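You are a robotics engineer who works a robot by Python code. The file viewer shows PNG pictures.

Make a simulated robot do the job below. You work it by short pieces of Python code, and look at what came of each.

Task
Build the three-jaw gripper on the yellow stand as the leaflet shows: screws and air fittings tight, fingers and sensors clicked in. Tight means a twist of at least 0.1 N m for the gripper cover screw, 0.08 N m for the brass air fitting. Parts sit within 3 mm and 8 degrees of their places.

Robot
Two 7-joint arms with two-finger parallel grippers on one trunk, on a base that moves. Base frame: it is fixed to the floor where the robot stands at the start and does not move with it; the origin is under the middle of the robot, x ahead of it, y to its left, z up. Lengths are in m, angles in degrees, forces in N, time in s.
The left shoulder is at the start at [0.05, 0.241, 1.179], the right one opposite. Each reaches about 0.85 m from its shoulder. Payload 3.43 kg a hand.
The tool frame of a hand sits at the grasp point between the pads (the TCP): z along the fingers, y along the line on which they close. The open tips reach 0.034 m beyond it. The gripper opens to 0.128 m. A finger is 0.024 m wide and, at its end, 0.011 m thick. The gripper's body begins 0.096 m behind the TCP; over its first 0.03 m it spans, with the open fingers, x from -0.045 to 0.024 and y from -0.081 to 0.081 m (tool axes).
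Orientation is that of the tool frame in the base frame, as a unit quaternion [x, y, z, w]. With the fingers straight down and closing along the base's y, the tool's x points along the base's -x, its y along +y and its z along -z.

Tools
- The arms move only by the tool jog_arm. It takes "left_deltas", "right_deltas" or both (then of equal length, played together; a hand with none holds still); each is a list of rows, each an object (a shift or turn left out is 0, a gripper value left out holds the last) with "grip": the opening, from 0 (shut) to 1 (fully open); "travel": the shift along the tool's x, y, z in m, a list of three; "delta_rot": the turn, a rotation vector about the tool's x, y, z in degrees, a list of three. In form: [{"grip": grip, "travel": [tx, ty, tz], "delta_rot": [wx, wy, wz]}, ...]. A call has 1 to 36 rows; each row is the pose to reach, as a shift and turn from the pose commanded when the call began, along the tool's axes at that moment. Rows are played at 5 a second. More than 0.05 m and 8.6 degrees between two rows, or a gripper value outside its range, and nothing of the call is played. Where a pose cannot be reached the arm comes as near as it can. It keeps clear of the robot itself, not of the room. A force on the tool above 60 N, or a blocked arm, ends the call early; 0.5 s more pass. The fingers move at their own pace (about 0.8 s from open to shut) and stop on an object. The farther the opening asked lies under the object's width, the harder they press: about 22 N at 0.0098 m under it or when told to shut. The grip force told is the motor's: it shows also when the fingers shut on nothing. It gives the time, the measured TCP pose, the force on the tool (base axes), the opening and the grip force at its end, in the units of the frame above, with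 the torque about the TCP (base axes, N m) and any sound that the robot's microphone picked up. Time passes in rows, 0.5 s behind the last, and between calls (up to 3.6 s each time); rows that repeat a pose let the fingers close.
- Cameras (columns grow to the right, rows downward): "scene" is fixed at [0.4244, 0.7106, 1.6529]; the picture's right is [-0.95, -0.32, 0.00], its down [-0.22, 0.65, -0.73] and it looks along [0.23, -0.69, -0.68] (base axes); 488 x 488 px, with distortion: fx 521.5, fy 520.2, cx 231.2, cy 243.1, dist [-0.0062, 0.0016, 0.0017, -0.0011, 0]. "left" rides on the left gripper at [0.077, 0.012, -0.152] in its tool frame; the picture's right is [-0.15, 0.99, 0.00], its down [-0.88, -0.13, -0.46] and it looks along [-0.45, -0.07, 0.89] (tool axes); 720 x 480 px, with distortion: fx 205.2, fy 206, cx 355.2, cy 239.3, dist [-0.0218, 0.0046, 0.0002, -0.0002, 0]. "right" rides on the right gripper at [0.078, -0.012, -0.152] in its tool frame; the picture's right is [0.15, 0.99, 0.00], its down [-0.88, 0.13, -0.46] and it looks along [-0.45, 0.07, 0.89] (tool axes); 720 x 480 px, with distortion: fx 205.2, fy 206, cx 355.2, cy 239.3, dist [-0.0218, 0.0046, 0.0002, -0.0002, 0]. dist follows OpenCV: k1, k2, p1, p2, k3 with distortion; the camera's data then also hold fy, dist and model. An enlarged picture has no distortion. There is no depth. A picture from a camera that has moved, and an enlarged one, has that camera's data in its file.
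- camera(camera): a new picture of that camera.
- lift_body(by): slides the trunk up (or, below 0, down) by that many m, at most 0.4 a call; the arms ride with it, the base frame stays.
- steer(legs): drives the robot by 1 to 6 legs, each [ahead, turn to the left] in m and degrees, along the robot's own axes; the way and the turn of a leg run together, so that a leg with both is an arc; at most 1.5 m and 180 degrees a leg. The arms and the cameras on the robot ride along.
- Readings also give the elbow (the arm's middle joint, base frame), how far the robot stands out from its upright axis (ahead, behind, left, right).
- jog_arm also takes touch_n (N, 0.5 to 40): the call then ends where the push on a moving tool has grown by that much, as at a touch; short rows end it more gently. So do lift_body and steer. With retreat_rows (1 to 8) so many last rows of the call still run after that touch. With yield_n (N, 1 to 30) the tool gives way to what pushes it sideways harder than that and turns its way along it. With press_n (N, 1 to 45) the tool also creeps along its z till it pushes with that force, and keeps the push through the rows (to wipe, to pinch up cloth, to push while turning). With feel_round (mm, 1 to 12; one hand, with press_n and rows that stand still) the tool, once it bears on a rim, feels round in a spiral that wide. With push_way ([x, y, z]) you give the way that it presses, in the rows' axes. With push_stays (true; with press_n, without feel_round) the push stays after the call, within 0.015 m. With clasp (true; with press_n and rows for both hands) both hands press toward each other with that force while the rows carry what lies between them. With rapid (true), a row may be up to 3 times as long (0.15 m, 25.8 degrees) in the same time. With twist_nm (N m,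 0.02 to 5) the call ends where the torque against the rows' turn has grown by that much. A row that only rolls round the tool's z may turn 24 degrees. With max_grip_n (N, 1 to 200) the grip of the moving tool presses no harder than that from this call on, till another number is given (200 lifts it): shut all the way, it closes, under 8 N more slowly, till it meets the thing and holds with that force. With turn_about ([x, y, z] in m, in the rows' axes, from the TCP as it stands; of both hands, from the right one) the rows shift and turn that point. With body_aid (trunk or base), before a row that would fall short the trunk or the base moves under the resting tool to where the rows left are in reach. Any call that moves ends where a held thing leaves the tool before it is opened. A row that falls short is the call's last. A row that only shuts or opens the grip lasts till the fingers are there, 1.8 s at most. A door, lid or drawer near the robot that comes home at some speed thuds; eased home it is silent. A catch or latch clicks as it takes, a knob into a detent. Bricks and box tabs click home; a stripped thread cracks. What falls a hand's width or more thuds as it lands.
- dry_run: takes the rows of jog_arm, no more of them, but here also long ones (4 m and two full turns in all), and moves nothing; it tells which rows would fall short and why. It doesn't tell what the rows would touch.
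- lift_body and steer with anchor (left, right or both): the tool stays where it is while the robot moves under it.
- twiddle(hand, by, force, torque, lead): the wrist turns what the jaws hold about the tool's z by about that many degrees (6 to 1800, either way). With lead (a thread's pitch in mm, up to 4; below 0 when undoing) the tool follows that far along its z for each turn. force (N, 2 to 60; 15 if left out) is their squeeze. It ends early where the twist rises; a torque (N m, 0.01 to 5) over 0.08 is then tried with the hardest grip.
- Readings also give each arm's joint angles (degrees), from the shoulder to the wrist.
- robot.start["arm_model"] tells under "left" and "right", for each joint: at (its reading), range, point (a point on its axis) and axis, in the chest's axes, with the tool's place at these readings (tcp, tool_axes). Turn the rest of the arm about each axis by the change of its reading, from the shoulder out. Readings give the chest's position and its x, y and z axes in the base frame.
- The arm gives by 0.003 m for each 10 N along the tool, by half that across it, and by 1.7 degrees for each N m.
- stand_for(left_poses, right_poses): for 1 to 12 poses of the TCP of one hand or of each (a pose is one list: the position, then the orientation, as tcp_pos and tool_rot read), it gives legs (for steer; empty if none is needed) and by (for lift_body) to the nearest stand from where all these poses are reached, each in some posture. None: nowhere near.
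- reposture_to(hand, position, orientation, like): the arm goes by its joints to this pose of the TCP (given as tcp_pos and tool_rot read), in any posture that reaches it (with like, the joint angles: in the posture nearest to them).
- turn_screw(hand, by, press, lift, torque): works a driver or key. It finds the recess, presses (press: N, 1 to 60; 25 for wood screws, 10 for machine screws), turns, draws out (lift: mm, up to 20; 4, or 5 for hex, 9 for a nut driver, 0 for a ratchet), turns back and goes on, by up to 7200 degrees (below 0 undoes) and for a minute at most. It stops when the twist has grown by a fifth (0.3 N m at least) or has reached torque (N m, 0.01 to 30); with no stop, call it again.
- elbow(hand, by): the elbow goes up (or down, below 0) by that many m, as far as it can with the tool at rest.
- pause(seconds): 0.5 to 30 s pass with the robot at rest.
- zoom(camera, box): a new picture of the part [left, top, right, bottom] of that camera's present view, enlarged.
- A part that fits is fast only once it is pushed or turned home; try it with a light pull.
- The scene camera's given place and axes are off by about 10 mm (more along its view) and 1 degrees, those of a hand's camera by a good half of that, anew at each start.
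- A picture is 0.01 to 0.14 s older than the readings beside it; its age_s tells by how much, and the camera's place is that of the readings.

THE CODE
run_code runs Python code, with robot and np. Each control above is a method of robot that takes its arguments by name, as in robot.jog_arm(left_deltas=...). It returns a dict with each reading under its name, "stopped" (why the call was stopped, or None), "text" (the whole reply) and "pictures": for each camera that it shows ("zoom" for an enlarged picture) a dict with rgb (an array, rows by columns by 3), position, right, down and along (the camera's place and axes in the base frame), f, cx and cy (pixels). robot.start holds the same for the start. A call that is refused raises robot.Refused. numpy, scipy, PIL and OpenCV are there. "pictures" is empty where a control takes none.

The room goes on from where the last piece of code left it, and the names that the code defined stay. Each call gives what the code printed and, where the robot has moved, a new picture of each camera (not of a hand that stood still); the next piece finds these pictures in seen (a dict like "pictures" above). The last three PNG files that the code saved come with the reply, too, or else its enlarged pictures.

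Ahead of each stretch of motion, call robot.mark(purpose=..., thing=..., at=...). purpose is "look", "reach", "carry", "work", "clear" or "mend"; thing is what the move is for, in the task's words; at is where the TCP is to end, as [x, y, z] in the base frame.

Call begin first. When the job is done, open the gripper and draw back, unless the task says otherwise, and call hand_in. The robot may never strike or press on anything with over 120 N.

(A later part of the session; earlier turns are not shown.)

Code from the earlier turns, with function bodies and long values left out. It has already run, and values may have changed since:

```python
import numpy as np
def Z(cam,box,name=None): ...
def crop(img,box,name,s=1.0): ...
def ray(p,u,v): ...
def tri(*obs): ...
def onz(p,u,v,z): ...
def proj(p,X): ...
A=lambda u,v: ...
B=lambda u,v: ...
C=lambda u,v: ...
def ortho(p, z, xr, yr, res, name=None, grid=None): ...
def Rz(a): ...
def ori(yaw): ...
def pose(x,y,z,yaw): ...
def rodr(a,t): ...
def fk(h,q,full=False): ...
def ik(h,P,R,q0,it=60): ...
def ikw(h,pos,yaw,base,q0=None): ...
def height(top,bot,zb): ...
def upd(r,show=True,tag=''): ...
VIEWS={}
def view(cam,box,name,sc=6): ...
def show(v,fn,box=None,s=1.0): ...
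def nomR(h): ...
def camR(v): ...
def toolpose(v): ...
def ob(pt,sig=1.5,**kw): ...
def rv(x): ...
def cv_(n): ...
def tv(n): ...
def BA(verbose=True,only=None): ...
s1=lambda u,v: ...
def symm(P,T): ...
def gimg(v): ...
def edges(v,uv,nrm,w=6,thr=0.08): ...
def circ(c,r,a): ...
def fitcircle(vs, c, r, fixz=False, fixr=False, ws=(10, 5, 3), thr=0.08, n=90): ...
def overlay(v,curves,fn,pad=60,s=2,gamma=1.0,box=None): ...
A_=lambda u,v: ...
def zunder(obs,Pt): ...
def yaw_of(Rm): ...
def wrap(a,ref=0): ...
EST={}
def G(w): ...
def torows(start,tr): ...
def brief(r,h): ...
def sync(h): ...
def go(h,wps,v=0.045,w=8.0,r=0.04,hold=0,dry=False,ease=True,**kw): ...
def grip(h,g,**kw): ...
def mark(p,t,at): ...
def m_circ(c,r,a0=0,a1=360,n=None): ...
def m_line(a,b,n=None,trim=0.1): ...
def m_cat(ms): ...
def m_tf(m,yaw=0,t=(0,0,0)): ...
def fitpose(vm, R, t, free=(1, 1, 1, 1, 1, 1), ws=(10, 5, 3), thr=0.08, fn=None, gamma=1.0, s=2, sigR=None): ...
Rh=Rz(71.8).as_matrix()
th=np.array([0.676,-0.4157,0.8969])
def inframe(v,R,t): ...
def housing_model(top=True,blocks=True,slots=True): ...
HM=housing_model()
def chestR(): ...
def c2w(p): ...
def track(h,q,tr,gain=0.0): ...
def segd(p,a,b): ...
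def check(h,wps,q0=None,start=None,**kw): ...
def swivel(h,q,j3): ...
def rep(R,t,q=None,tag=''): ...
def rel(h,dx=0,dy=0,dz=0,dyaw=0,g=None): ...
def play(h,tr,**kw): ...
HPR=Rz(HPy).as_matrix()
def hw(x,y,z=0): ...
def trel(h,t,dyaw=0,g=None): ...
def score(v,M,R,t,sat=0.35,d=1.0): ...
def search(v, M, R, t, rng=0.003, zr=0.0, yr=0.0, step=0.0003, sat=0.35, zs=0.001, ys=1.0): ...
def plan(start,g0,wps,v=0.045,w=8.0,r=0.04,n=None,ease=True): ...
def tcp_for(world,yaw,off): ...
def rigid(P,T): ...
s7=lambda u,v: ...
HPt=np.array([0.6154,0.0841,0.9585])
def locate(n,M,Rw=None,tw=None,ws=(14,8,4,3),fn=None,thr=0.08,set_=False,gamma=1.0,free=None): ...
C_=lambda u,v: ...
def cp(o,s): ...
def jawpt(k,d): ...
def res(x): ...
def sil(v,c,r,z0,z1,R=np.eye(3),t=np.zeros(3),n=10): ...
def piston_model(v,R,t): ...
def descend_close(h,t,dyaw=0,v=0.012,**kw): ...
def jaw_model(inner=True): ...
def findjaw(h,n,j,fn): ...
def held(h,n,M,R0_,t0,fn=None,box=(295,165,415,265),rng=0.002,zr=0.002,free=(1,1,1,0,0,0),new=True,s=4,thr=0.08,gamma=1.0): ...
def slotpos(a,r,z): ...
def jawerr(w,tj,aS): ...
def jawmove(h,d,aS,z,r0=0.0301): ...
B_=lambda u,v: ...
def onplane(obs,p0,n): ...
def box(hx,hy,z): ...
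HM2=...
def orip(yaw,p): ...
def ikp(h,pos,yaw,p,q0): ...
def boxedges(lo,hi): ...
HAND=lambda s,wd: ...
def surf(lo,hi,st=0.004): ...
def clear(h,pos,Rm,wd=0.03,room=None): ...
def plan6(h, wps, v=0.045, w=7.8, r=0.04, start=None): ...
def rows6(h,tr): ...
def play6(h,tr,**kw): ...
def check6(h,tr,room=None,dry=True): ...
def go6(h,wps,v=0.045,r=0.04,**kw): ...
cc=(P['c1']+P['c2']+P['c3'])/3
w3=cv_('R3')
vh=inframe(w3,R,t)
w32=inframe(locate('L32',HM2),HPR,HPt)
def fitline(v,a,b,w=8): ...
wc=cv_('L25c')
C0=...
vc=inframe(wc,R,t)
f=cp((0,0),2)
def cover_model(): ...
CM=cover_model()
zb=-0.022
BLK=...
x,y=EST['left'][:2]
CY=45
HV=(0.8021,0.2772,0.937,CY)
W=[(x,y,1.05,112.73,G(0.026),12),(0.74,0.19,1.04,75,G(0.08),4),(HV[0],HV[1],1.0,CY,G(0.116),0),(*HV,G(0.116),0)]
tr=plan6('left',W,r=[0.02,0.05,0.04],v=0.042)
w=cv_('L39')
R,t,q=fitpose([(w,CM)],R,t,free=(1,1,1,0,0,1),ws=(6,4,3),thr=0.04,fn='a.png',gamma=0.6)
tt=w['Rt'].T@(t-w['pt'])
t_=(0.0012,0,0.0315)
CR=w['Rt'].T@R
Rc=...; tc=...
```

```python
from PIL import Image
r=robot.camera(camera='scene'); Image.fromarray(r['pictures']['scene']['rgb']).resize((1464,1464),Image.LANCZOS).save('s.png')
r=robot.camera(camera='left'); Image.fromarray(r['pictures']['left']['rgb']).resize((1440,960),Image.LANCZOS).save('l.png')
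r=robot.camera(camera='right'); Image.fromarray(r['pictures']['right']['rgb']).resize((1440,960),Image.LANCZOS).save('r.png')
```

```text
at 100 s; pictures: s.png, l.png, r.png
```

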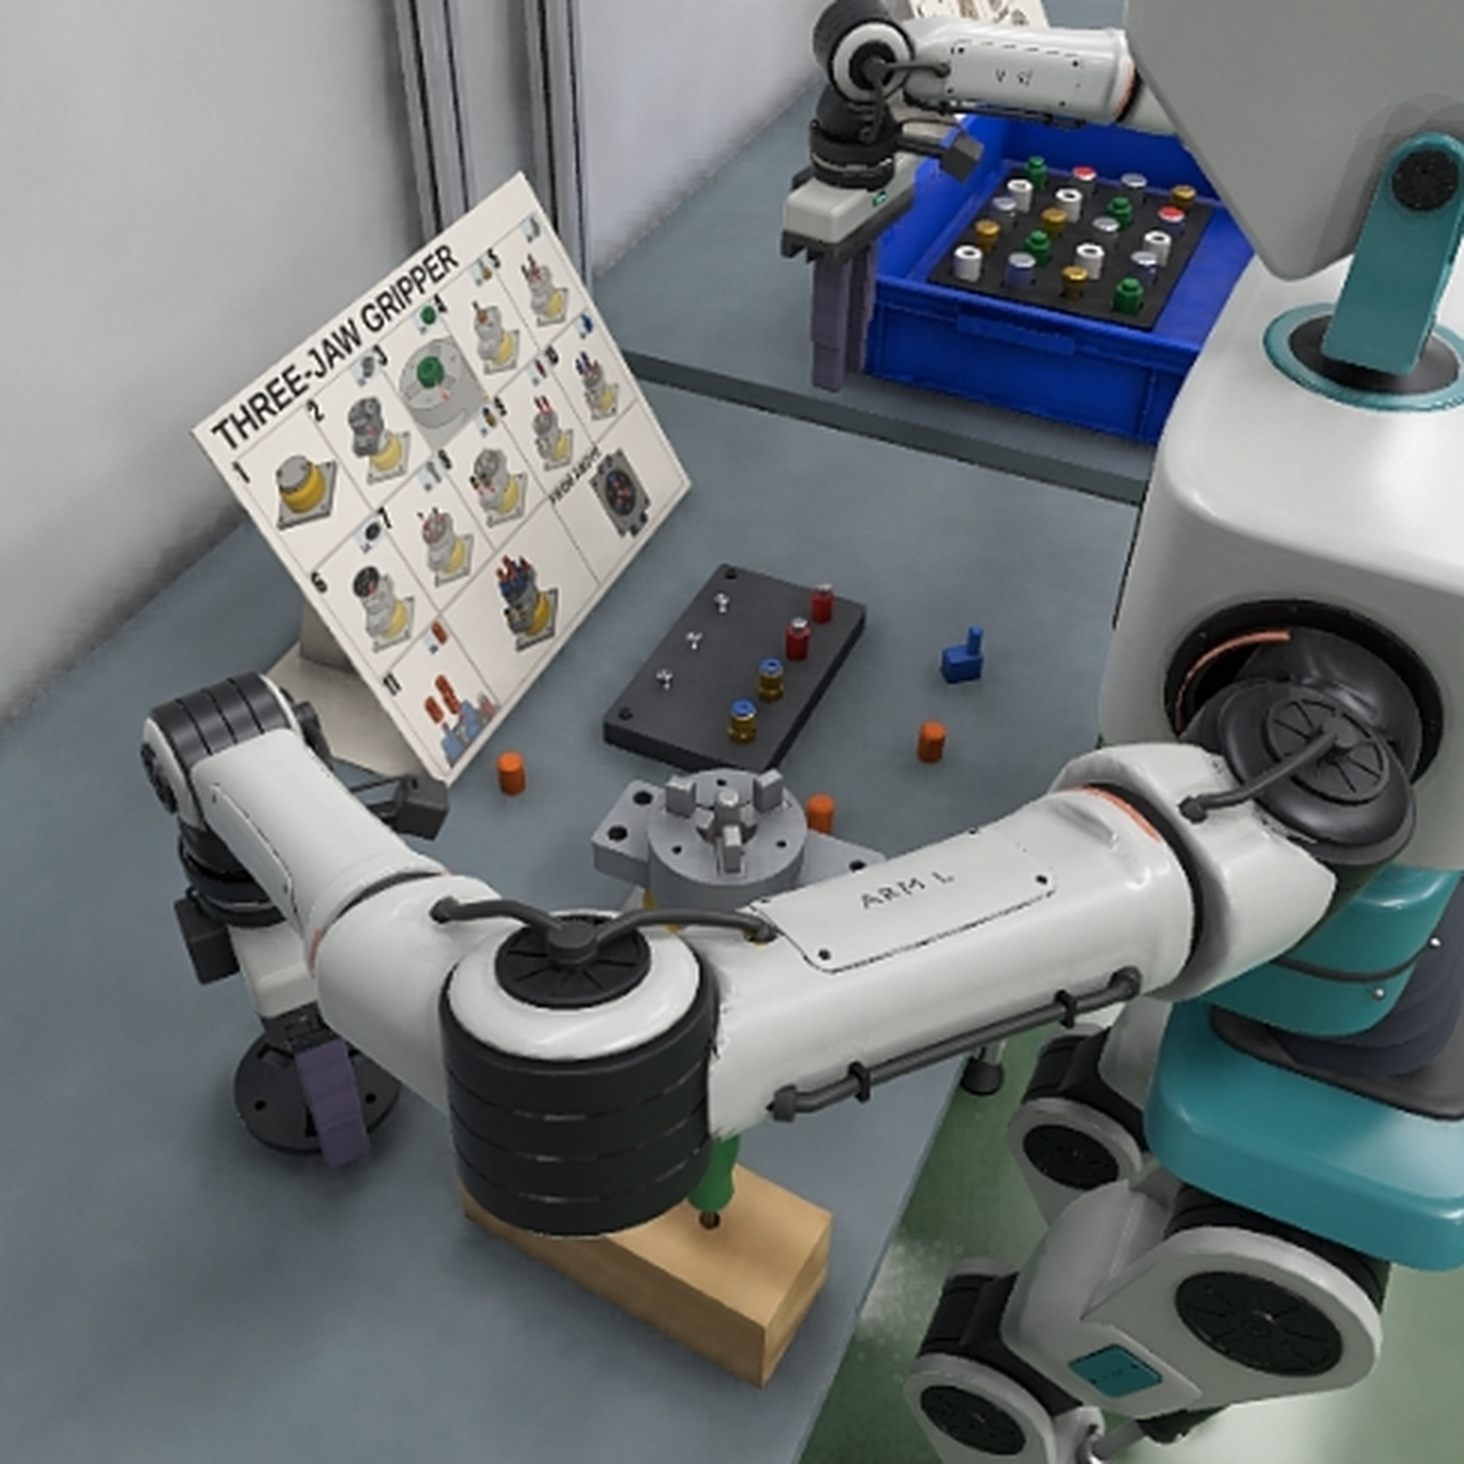

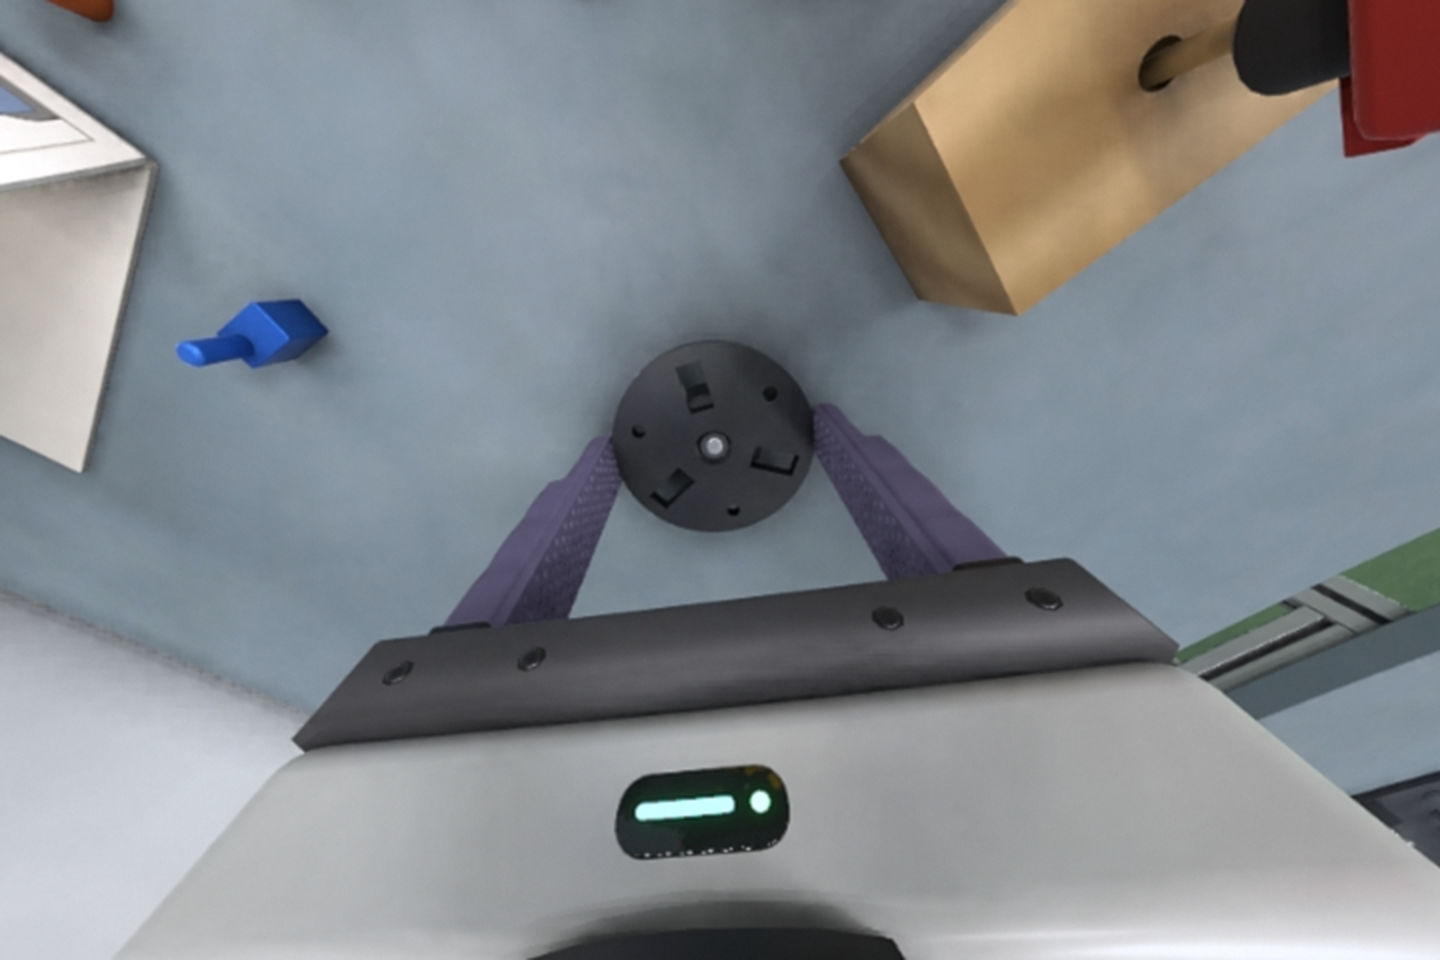

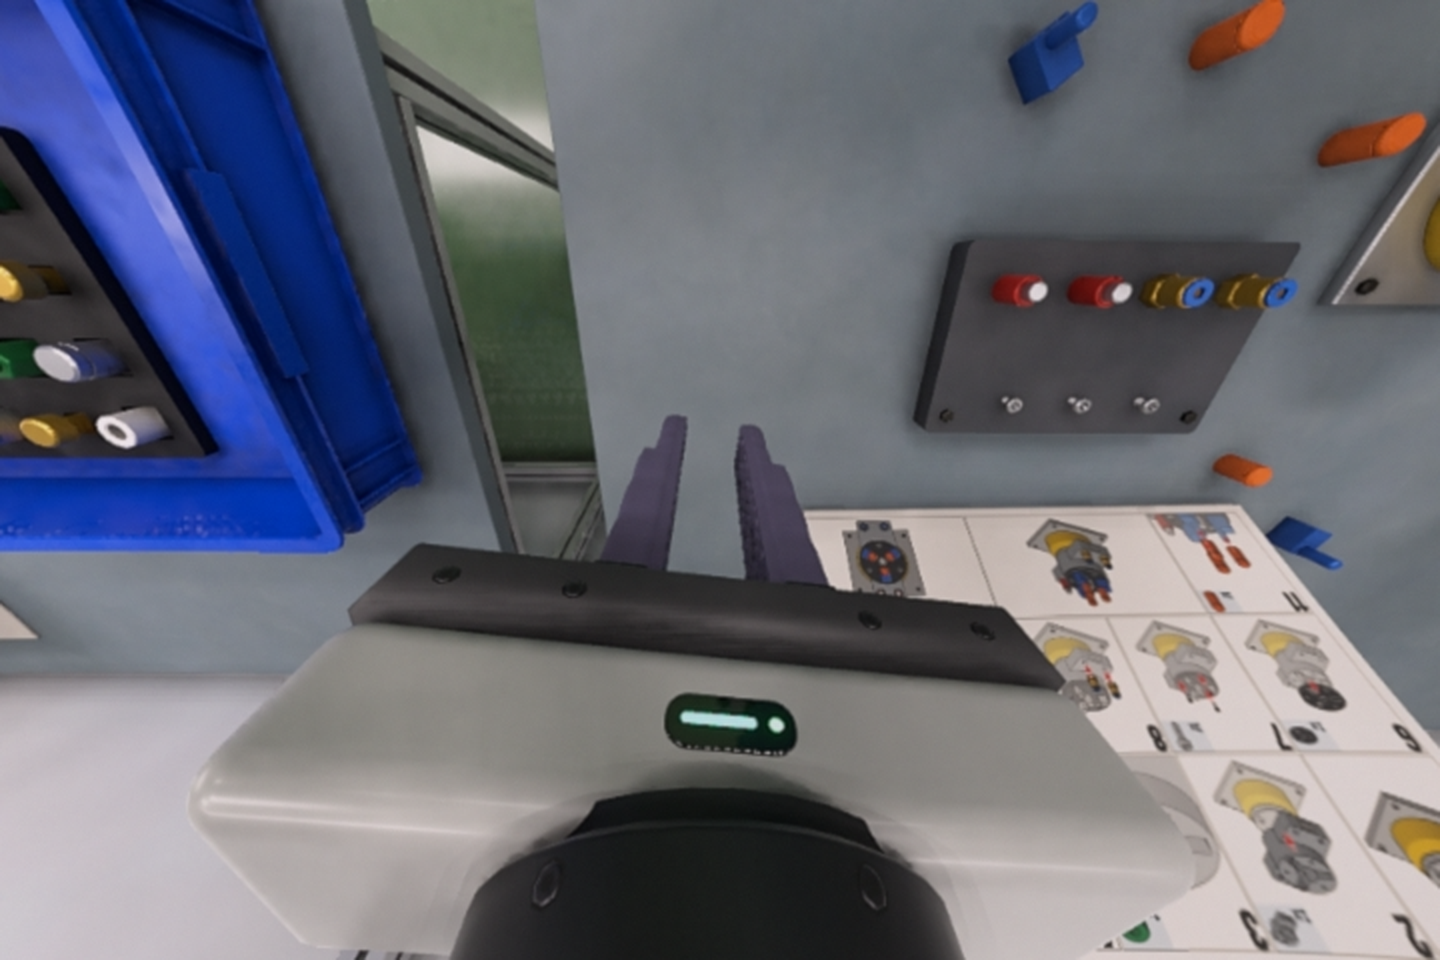

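```python
print(Rc,tc)
wps=[rel('left',dz=0.035),(0.76,0.20,1.03,45.1),(HPt[0],HPt[1],1.035,45.1),(HPt[0],HPt[1],1.026,45.1)]
tr=plan6('left',[p+(0.0,0.0) for p in wps],r=0.04)
check6('left',tr)
check('left',wps)
```

```text
[[ 0.6106  0.7919 -0.0023]
 [ 0.7919 -0.6106  0.0018]
 [ 0.     -0.003  -1.    ]] [-0.0002 -0.      0.0276]
13 rows, clearance {'red': 66, 'bar': 108, 'green': 150, 'block': 87}
every row is in reach
13 rows; end q [ 122.   44. -108.  127.  -68.   81.  -48.] elbow [0.578 0.38  1.302] margins [47. 67. 29. 17. 83. 27. 74.] axis clearance {'red': 0.153, 'green': 0.197}
at 100 s; pictures: scene
```

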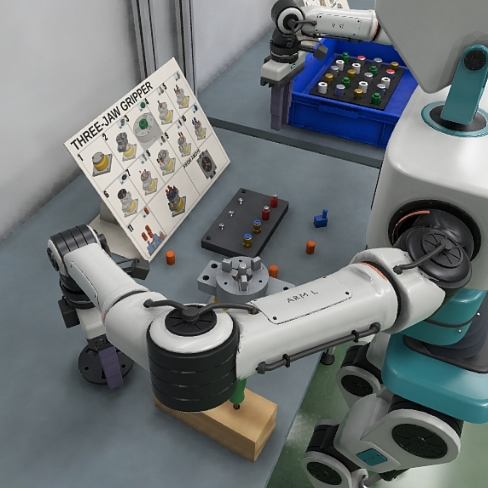

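```python
mark('carry','gripper cover',(HPt[0],HPt[1],0.994))
wps=[rel('left',dz=0.06),(0.745,0.205,1.04,45.1),(HPt[0],HPt[1],1.04,45.1),(HPt[0],HPt[1],1.025,45.1)]
r=go('left',wps,v=0.036,r=[0.03,0.05,0.02])
v=view('left',[270,70,450,290],'cv_h1'); show(v,'a.png',s=1.0)
```

```text
t 103.1 | stopped: None
  left tcp [0.614, 0.081, 1.0245] yaw 44.92 tilt [0.06 0.15] est [ 0.6154  0.0841  1.025  45.1   ] F [-0.3, 0.7, -1.7] T [0.02, -0.01, 0.01] w 0.0947 gf 21.5 q [124.2, 42.8, -109.7, 127.2, -67.5, 79.4, -48.5]
  >> left joints allow a turn about the tool's z of: [130.0, -240.0]
at 103 s; pictures: scene, left, a.png
```

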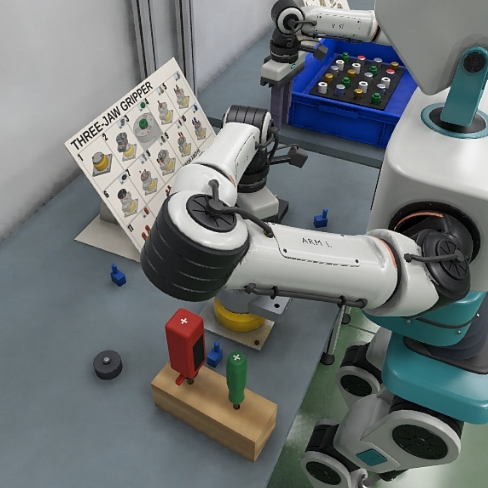

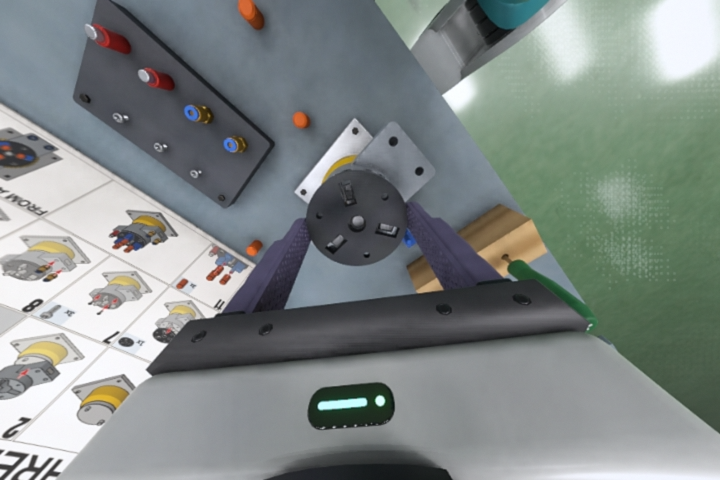

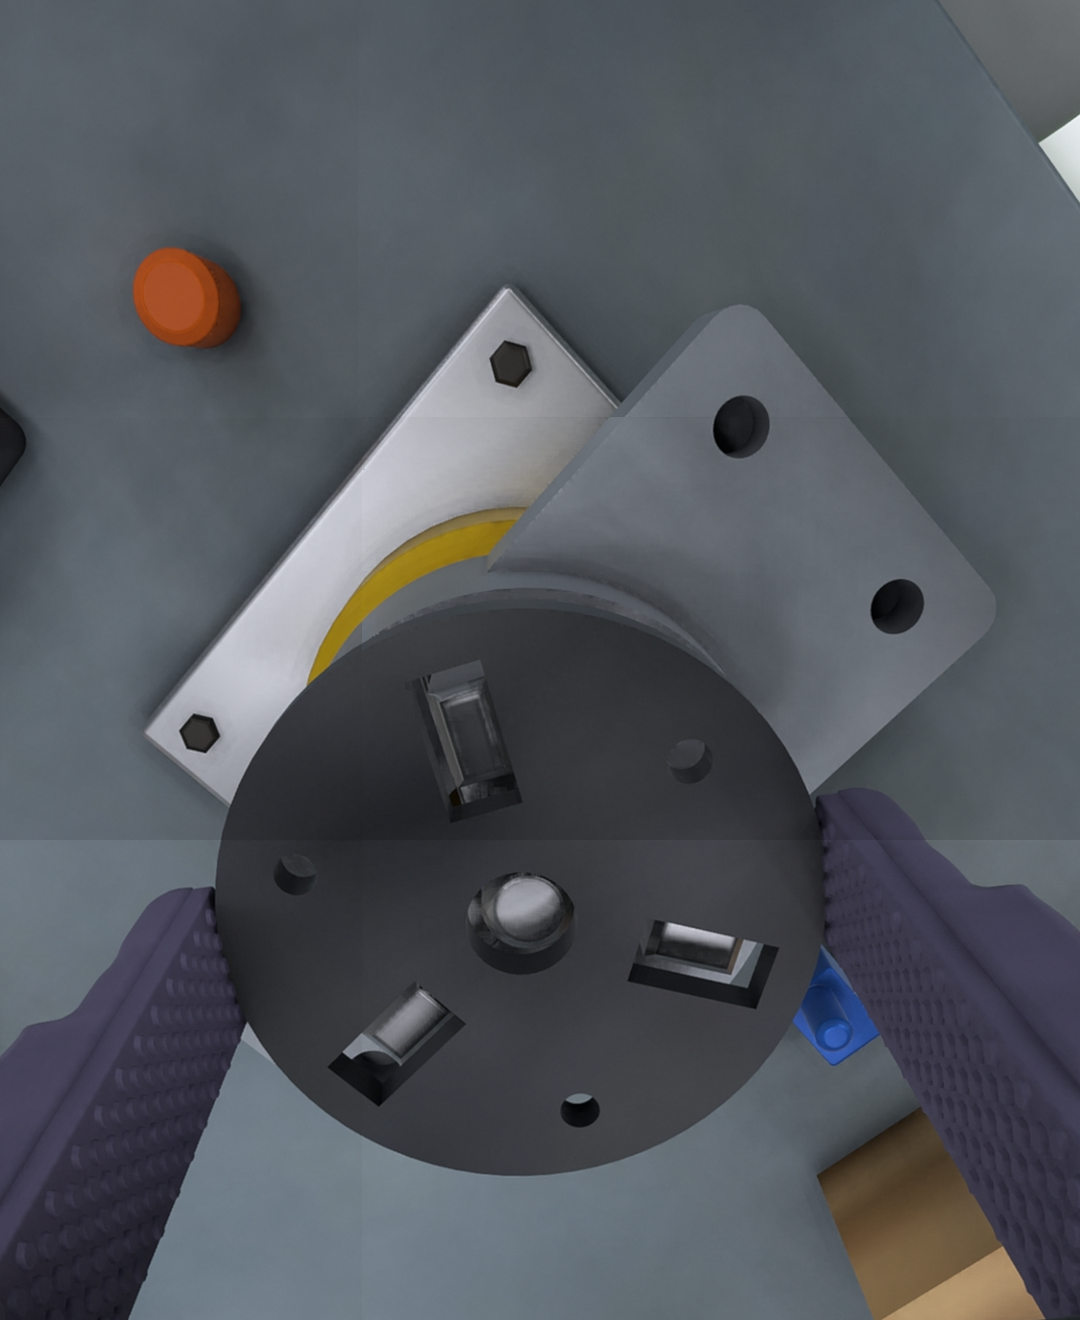

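```python
Rc2,tc2=held('left','cv_h1',CM,Rc,tc,new=False,free=(1,1,1,1,1,1),fn='b.png',s=1.5,gamma=0.6)
print(np.round(BLK[0].min(0),4),np.round(BLK[0].max(0),4),len(BLK[0]))
k=BLK[0][:,0]>0
AIRM=(BLK[0][k],BLK[1][k])
w=locate('cv_h1',AIRM,fn='a.png',free=(1,1,1,0,0,1))
w=locate('cv_h1',AIRM,fn='a.png',free=(1,1,0,0,0,1))
def coverw(w,R,t):
    Rw=w['Rt']@R; tw=w['pt']+w['Rt']@t; rep(Rw,tw); print('offset to housing mm',((tw-HPt)*1000).round(2)); return Rw,tw
coverw(w,Rc2,tc2)
overlay(w,[circ(hw(0,0,0.026),0.008,np.linspace(0,6.28,50)),circ(hw(0,0,0.026),0.006,np.linspace(0,6.28,50))]+[np.array([HPt+HPR@Rz(a).apply([0.0305+sx*0.008,sy*0.005,0.024]) for sx,sy in [(-1,-1),(1,-1),(1,1),(-1,1),(-1,-1)]]) for a in (60,180,300)],'c.png',s=3,gamma=0.7)
```

```text
held [-0.0001 -0.      0.0276] [0.04 0.11 0.03] (0.27, 298, 348) 0.91
[-0.079 -0.038 -0.022] [ 0.092  0.038 -0.022] 196
located left [ 0.6138  0.0812  1.0242 45.0931] tilt [0.12 0.17] vs est [-1.57 -2.87 -0.78 -0.01] vs reading [-0.1  -0.02 -0.22] (0.09, 107, 108)
located left [ 0.6139  0.0812  1.0244 45.0947] tilt [0.12 0.17] vs est [-1.55 -2.92 -0.57 -0.01] vs reading [-0.08 -0.08  0.  ] (0.14, 107, 108)
 pos [0.614  0.0813 0.9968] yaw 172.70 tilt [-0.05  0.11] None
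offset to housing mm [-1.39 -2.76 38.31]
at 103 s; pictures: b.png, a.png, c.png
```

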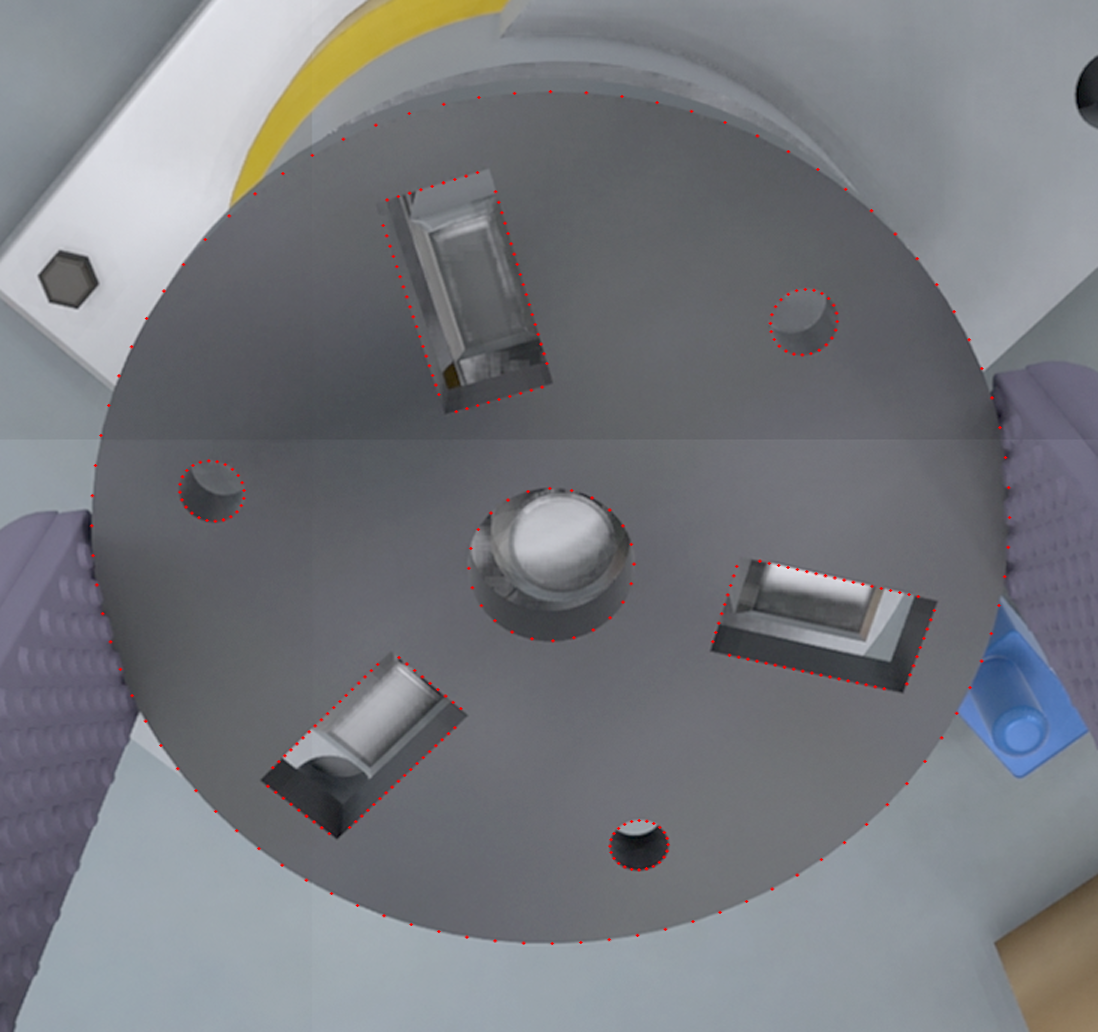

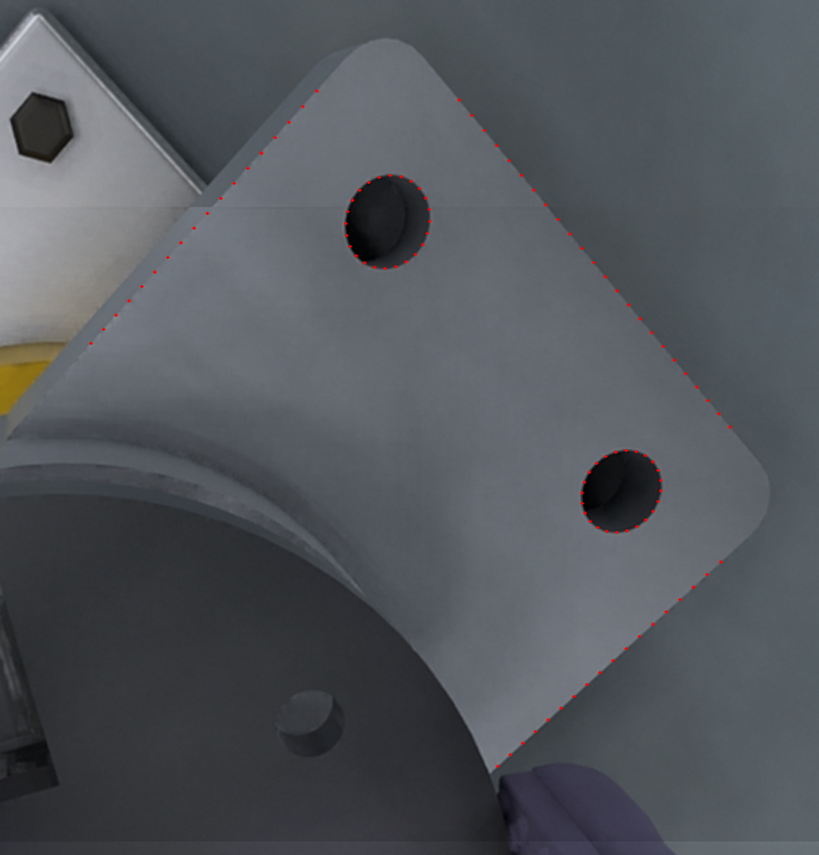

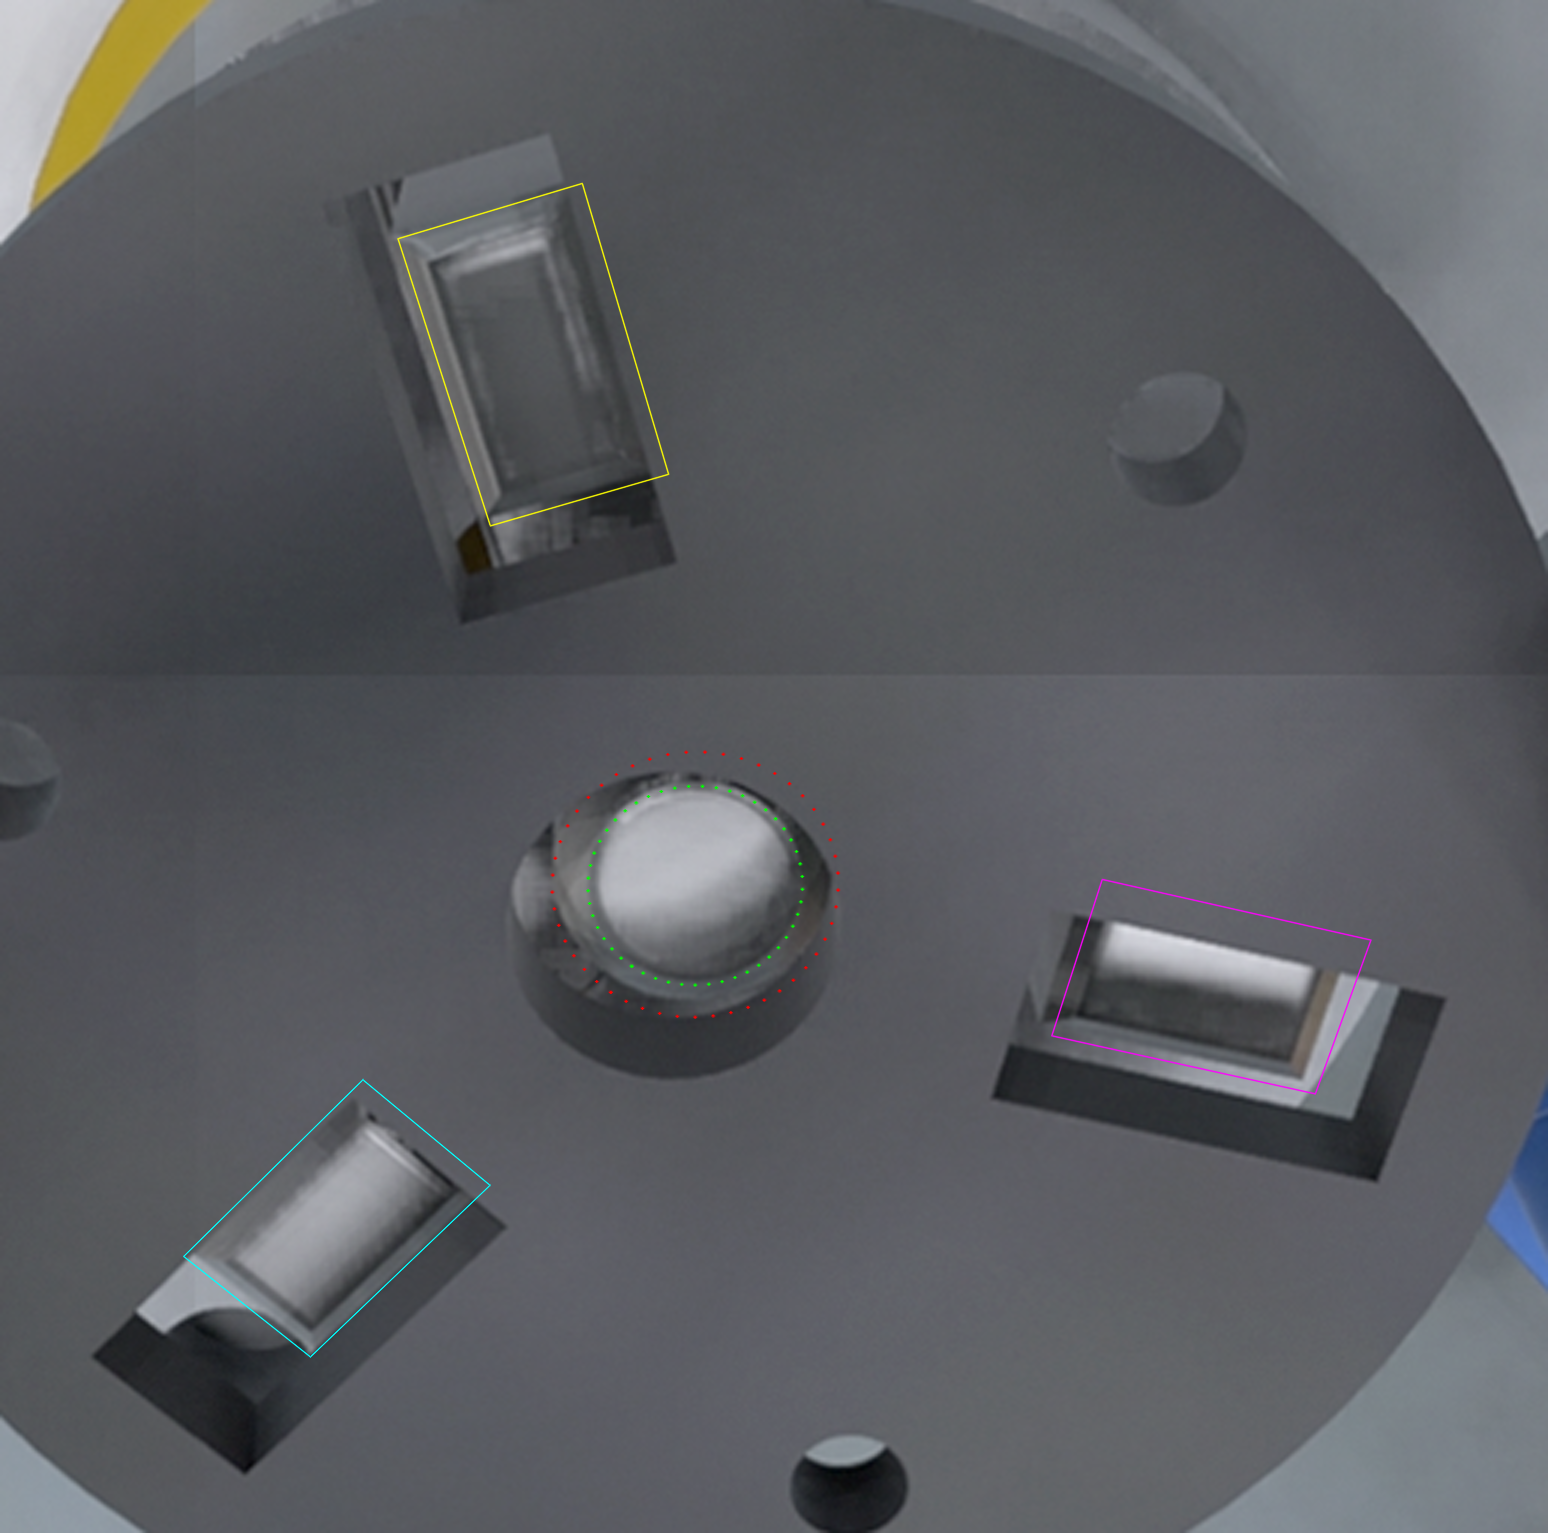

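```python
Rc,tc=Rc2,tc2
w=locate('cv_h1',AIRM,free=(1,1,0,0,0,1),set_=True)
r=go('left',[rel('left',0.0014,0.0029,-0.0038)],v=0.004)
v=view('left',[290,90,450,280],'cv_h2')
w=locate('cv_h2',AIRM,free=(1,1,1,0,0,1),set_=True); coverw(w,Rc,tc)
```

```text
located left [ 0.6139  0.0812  1.0244 45.0947] tilt [0.12 0.17] vs est [-1.55 -2.92 -0.57 -0.01] vs reading [-0.08 -0.08  0.  ] (0.14, 107, 108)
t 103.9 | stopped: None
  left tcp [0.6153, 0.085, 1.0204] yaw 44.92 tilt [0.17 0.19] est [ 0.6152  0.0841  1.0206 45.0947] F [-0.4, 0.7, -2.6] T [-0.01, 0.02, 0.03] w 0.0947 gf 22.2 q [123.8, 43.4, -110.2, 127.5, -68.3, 79.3, -48.9]
  >> left joints allow a turn about the tool's z of: [120.0, -240.0]
located left [ 0.6156  0.0844  1.0196 45.0223] tilt [0.06 0.23] vs est [ 0.39  0.37 -1.03 -0.07] vs reading [ 0.35 -0.3  -0.82] (0.11, 107, 108)
 pos [0.6158 0.0846 0.992 ] yaw 172.62 tilt [0.01 0.05] None
offset to housing mm [ 0.37  0.54 33.48]
at 104 s; pictures: scene, left, 503_zoom.png, 504_zoom.png, 505_zoom.png
```

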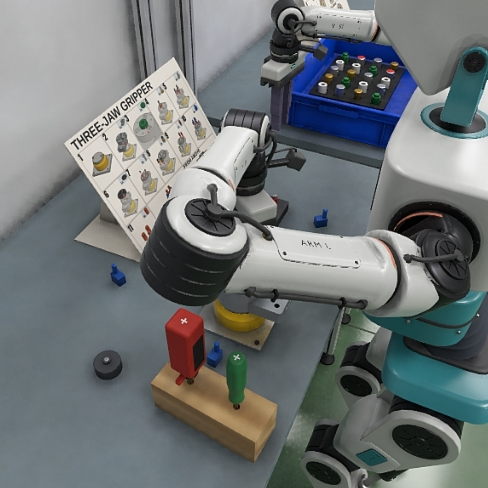

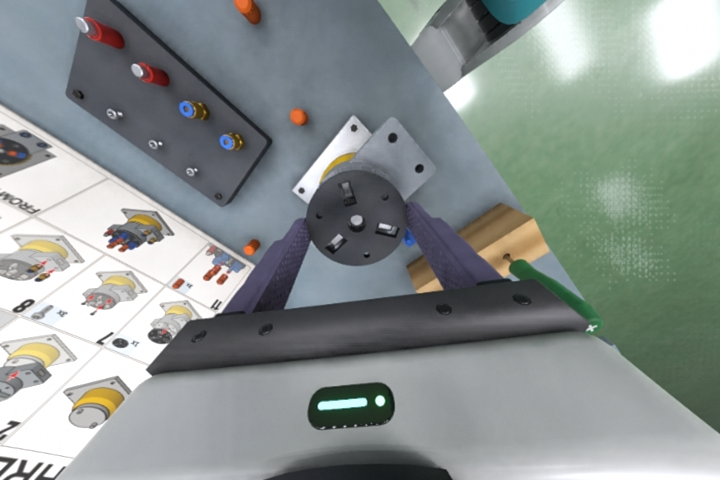

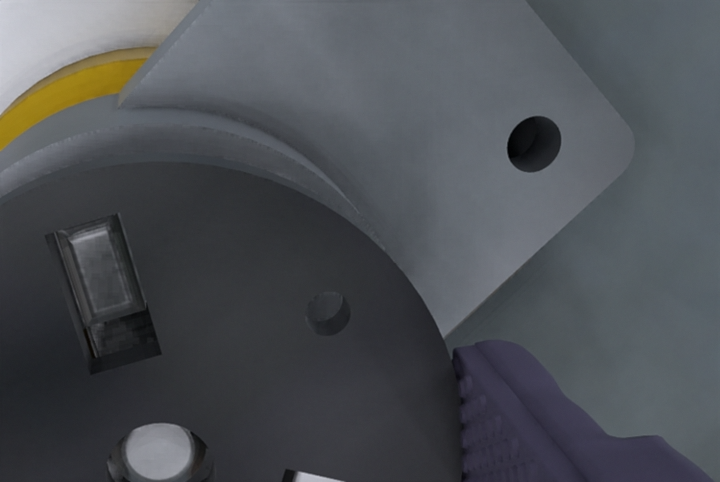

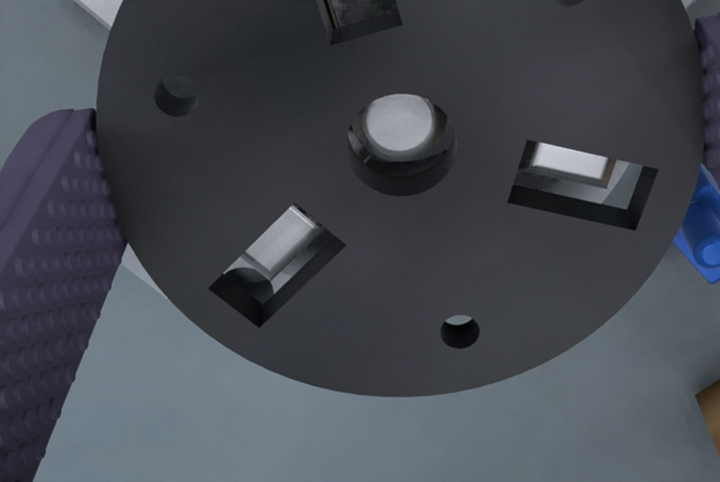

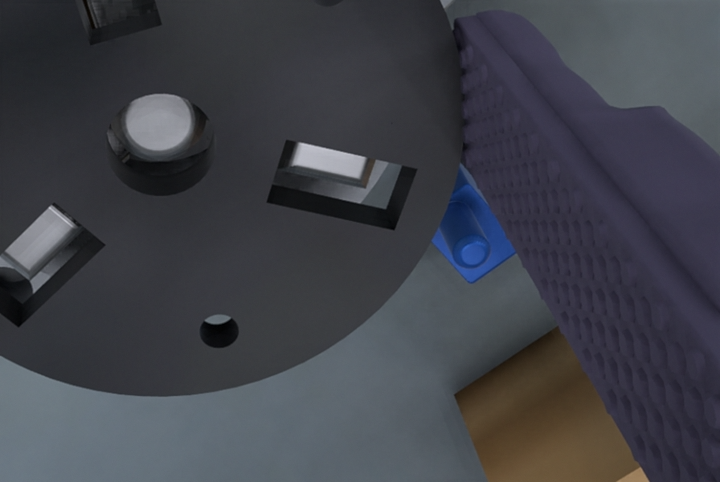

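```python
r=go('left',[rel('left',-0.0002,-0.0001,-0.027)],v=0.003,touch_n=6)
v=view('left',[290,90,460,280],'cv_h3'); show(v,'a.png')
Rc3,tc3=held('left','cv_h3',CM,Rc,tc,new=False,free=(1,1,1,1,1,1))
w=locate('cv_h3',AIRM,free=(1,1,1,0,0,1),set_=True); coverw(w,Rc3,tc3)
```

```text
t 106.8 | stopped: stopped in row 10 (left hand): the force on the tool changed by as much as was asked; the commanded pose now lies on the row's line, as far along as the tool got
  left tcp [0.6164, 0.0845, 0.9956] yaw 44.92 tilt [0.06 0.15] est [ 0.6155  0.0844  0.9956 45.0223] F [0.1, -0.5, 0.4] T [0.0, 0.07, -0.04] w 0.0947 gf 22.4 q [120.6, 43.1, -112.1, 128.4, -72.6, 76.8, -47.6]
  >> left joints allow a turn about the tool's z of: [120.0, -230.0]
  >> stopped in row 10 (left hand): the force on the tool changed by as much as was asked; the commanded pose now lies on the row's line, as far along as the tool got
held [-0.0002 -0.      0.0277] [-0.03 -0.21 -0.05] (0.23, 250, 348) 0.8
located left [ 0.6162  0.0844  0.9943 45.1305] tilt [0.09 0.22] vs est [ 0.76  0.02 -1.3   0.11] vs reading [-0.24 -0.73 -1.15] (0.12, 103, 108)
 pos [0.6164 0.0846 0.9666] yaw 172.78 tilt [-0.16 -0.11] None
offset to housing mm [1.01 0.49 8.13]
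at 107 s; pictures: scene, left, a.png
```

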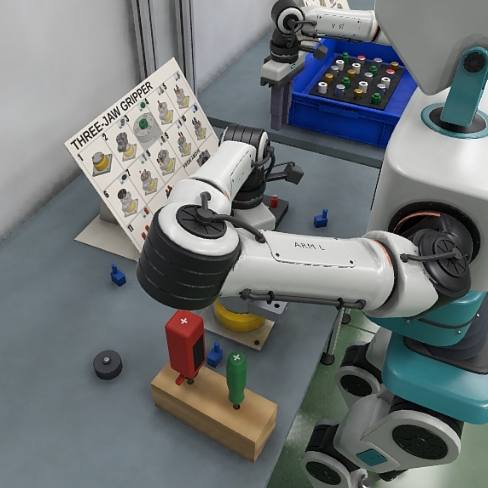

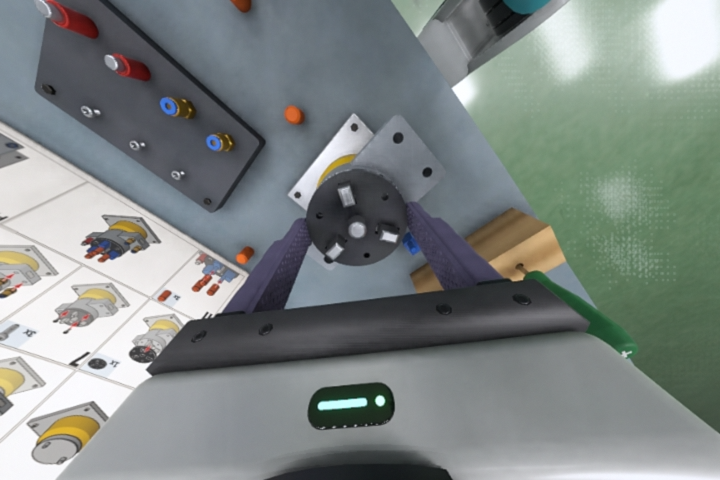

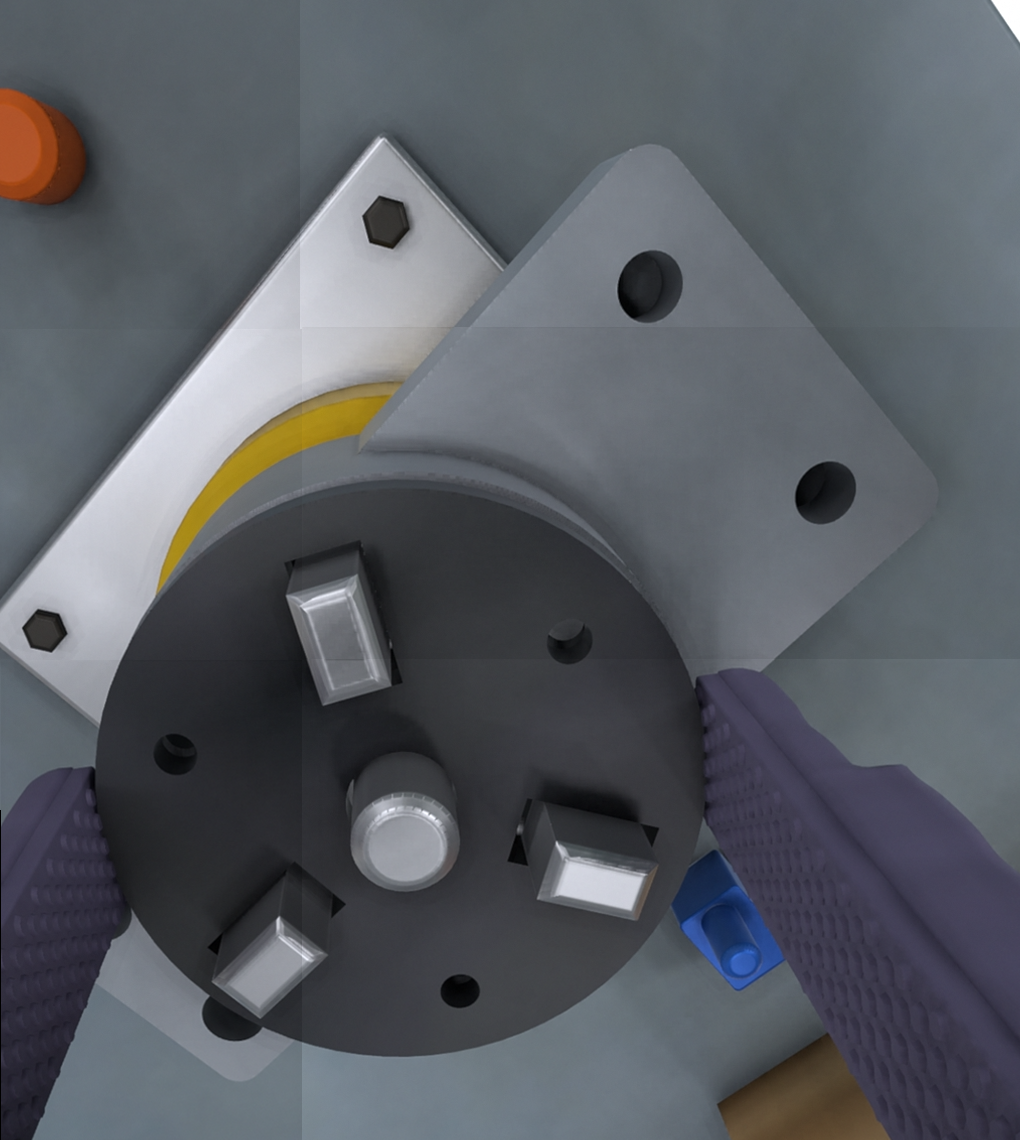

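```python
Rw,tw=coverw(w,Rc3,tc3)
A=np.linspace(0,2*np.pi,40)
ims=[]
for a in (0,120,240):
    c1=tw+Rw@Rz(a).apply([0.036,0,0]); c2=HPt+HPR@Rz(a).apply([0.036,0,0])
    u=proj(w,c1).astype(int)
    ims.append(overlay(w,[circ(c1,0.0033,A),circ(c1-[0,0,0.008],0.0033,A),circ(c2,0.0031,A)],None,s=6,gamma=0.5,box=[u[0]-45,u[1]-50,u[0]+45,u[1]+40]))
Image.fromarray(np.hstack(ims)).save('a.png')
overlay(w,[circ(tw,0.048,np.linspace(0,6.28,150)),circ(HPt,0.048,np.linspace(0,6.28,150))],'b.png',s=2,gamma=0.7)
```

```text
pos [0.6164 0.0846 0.9666] yaw 172.78 tilt [-0.16 -0.11] None
offset to housing mm [1.01 0.49 8.13]
at 107 s; pictures: a.png, b.png
```

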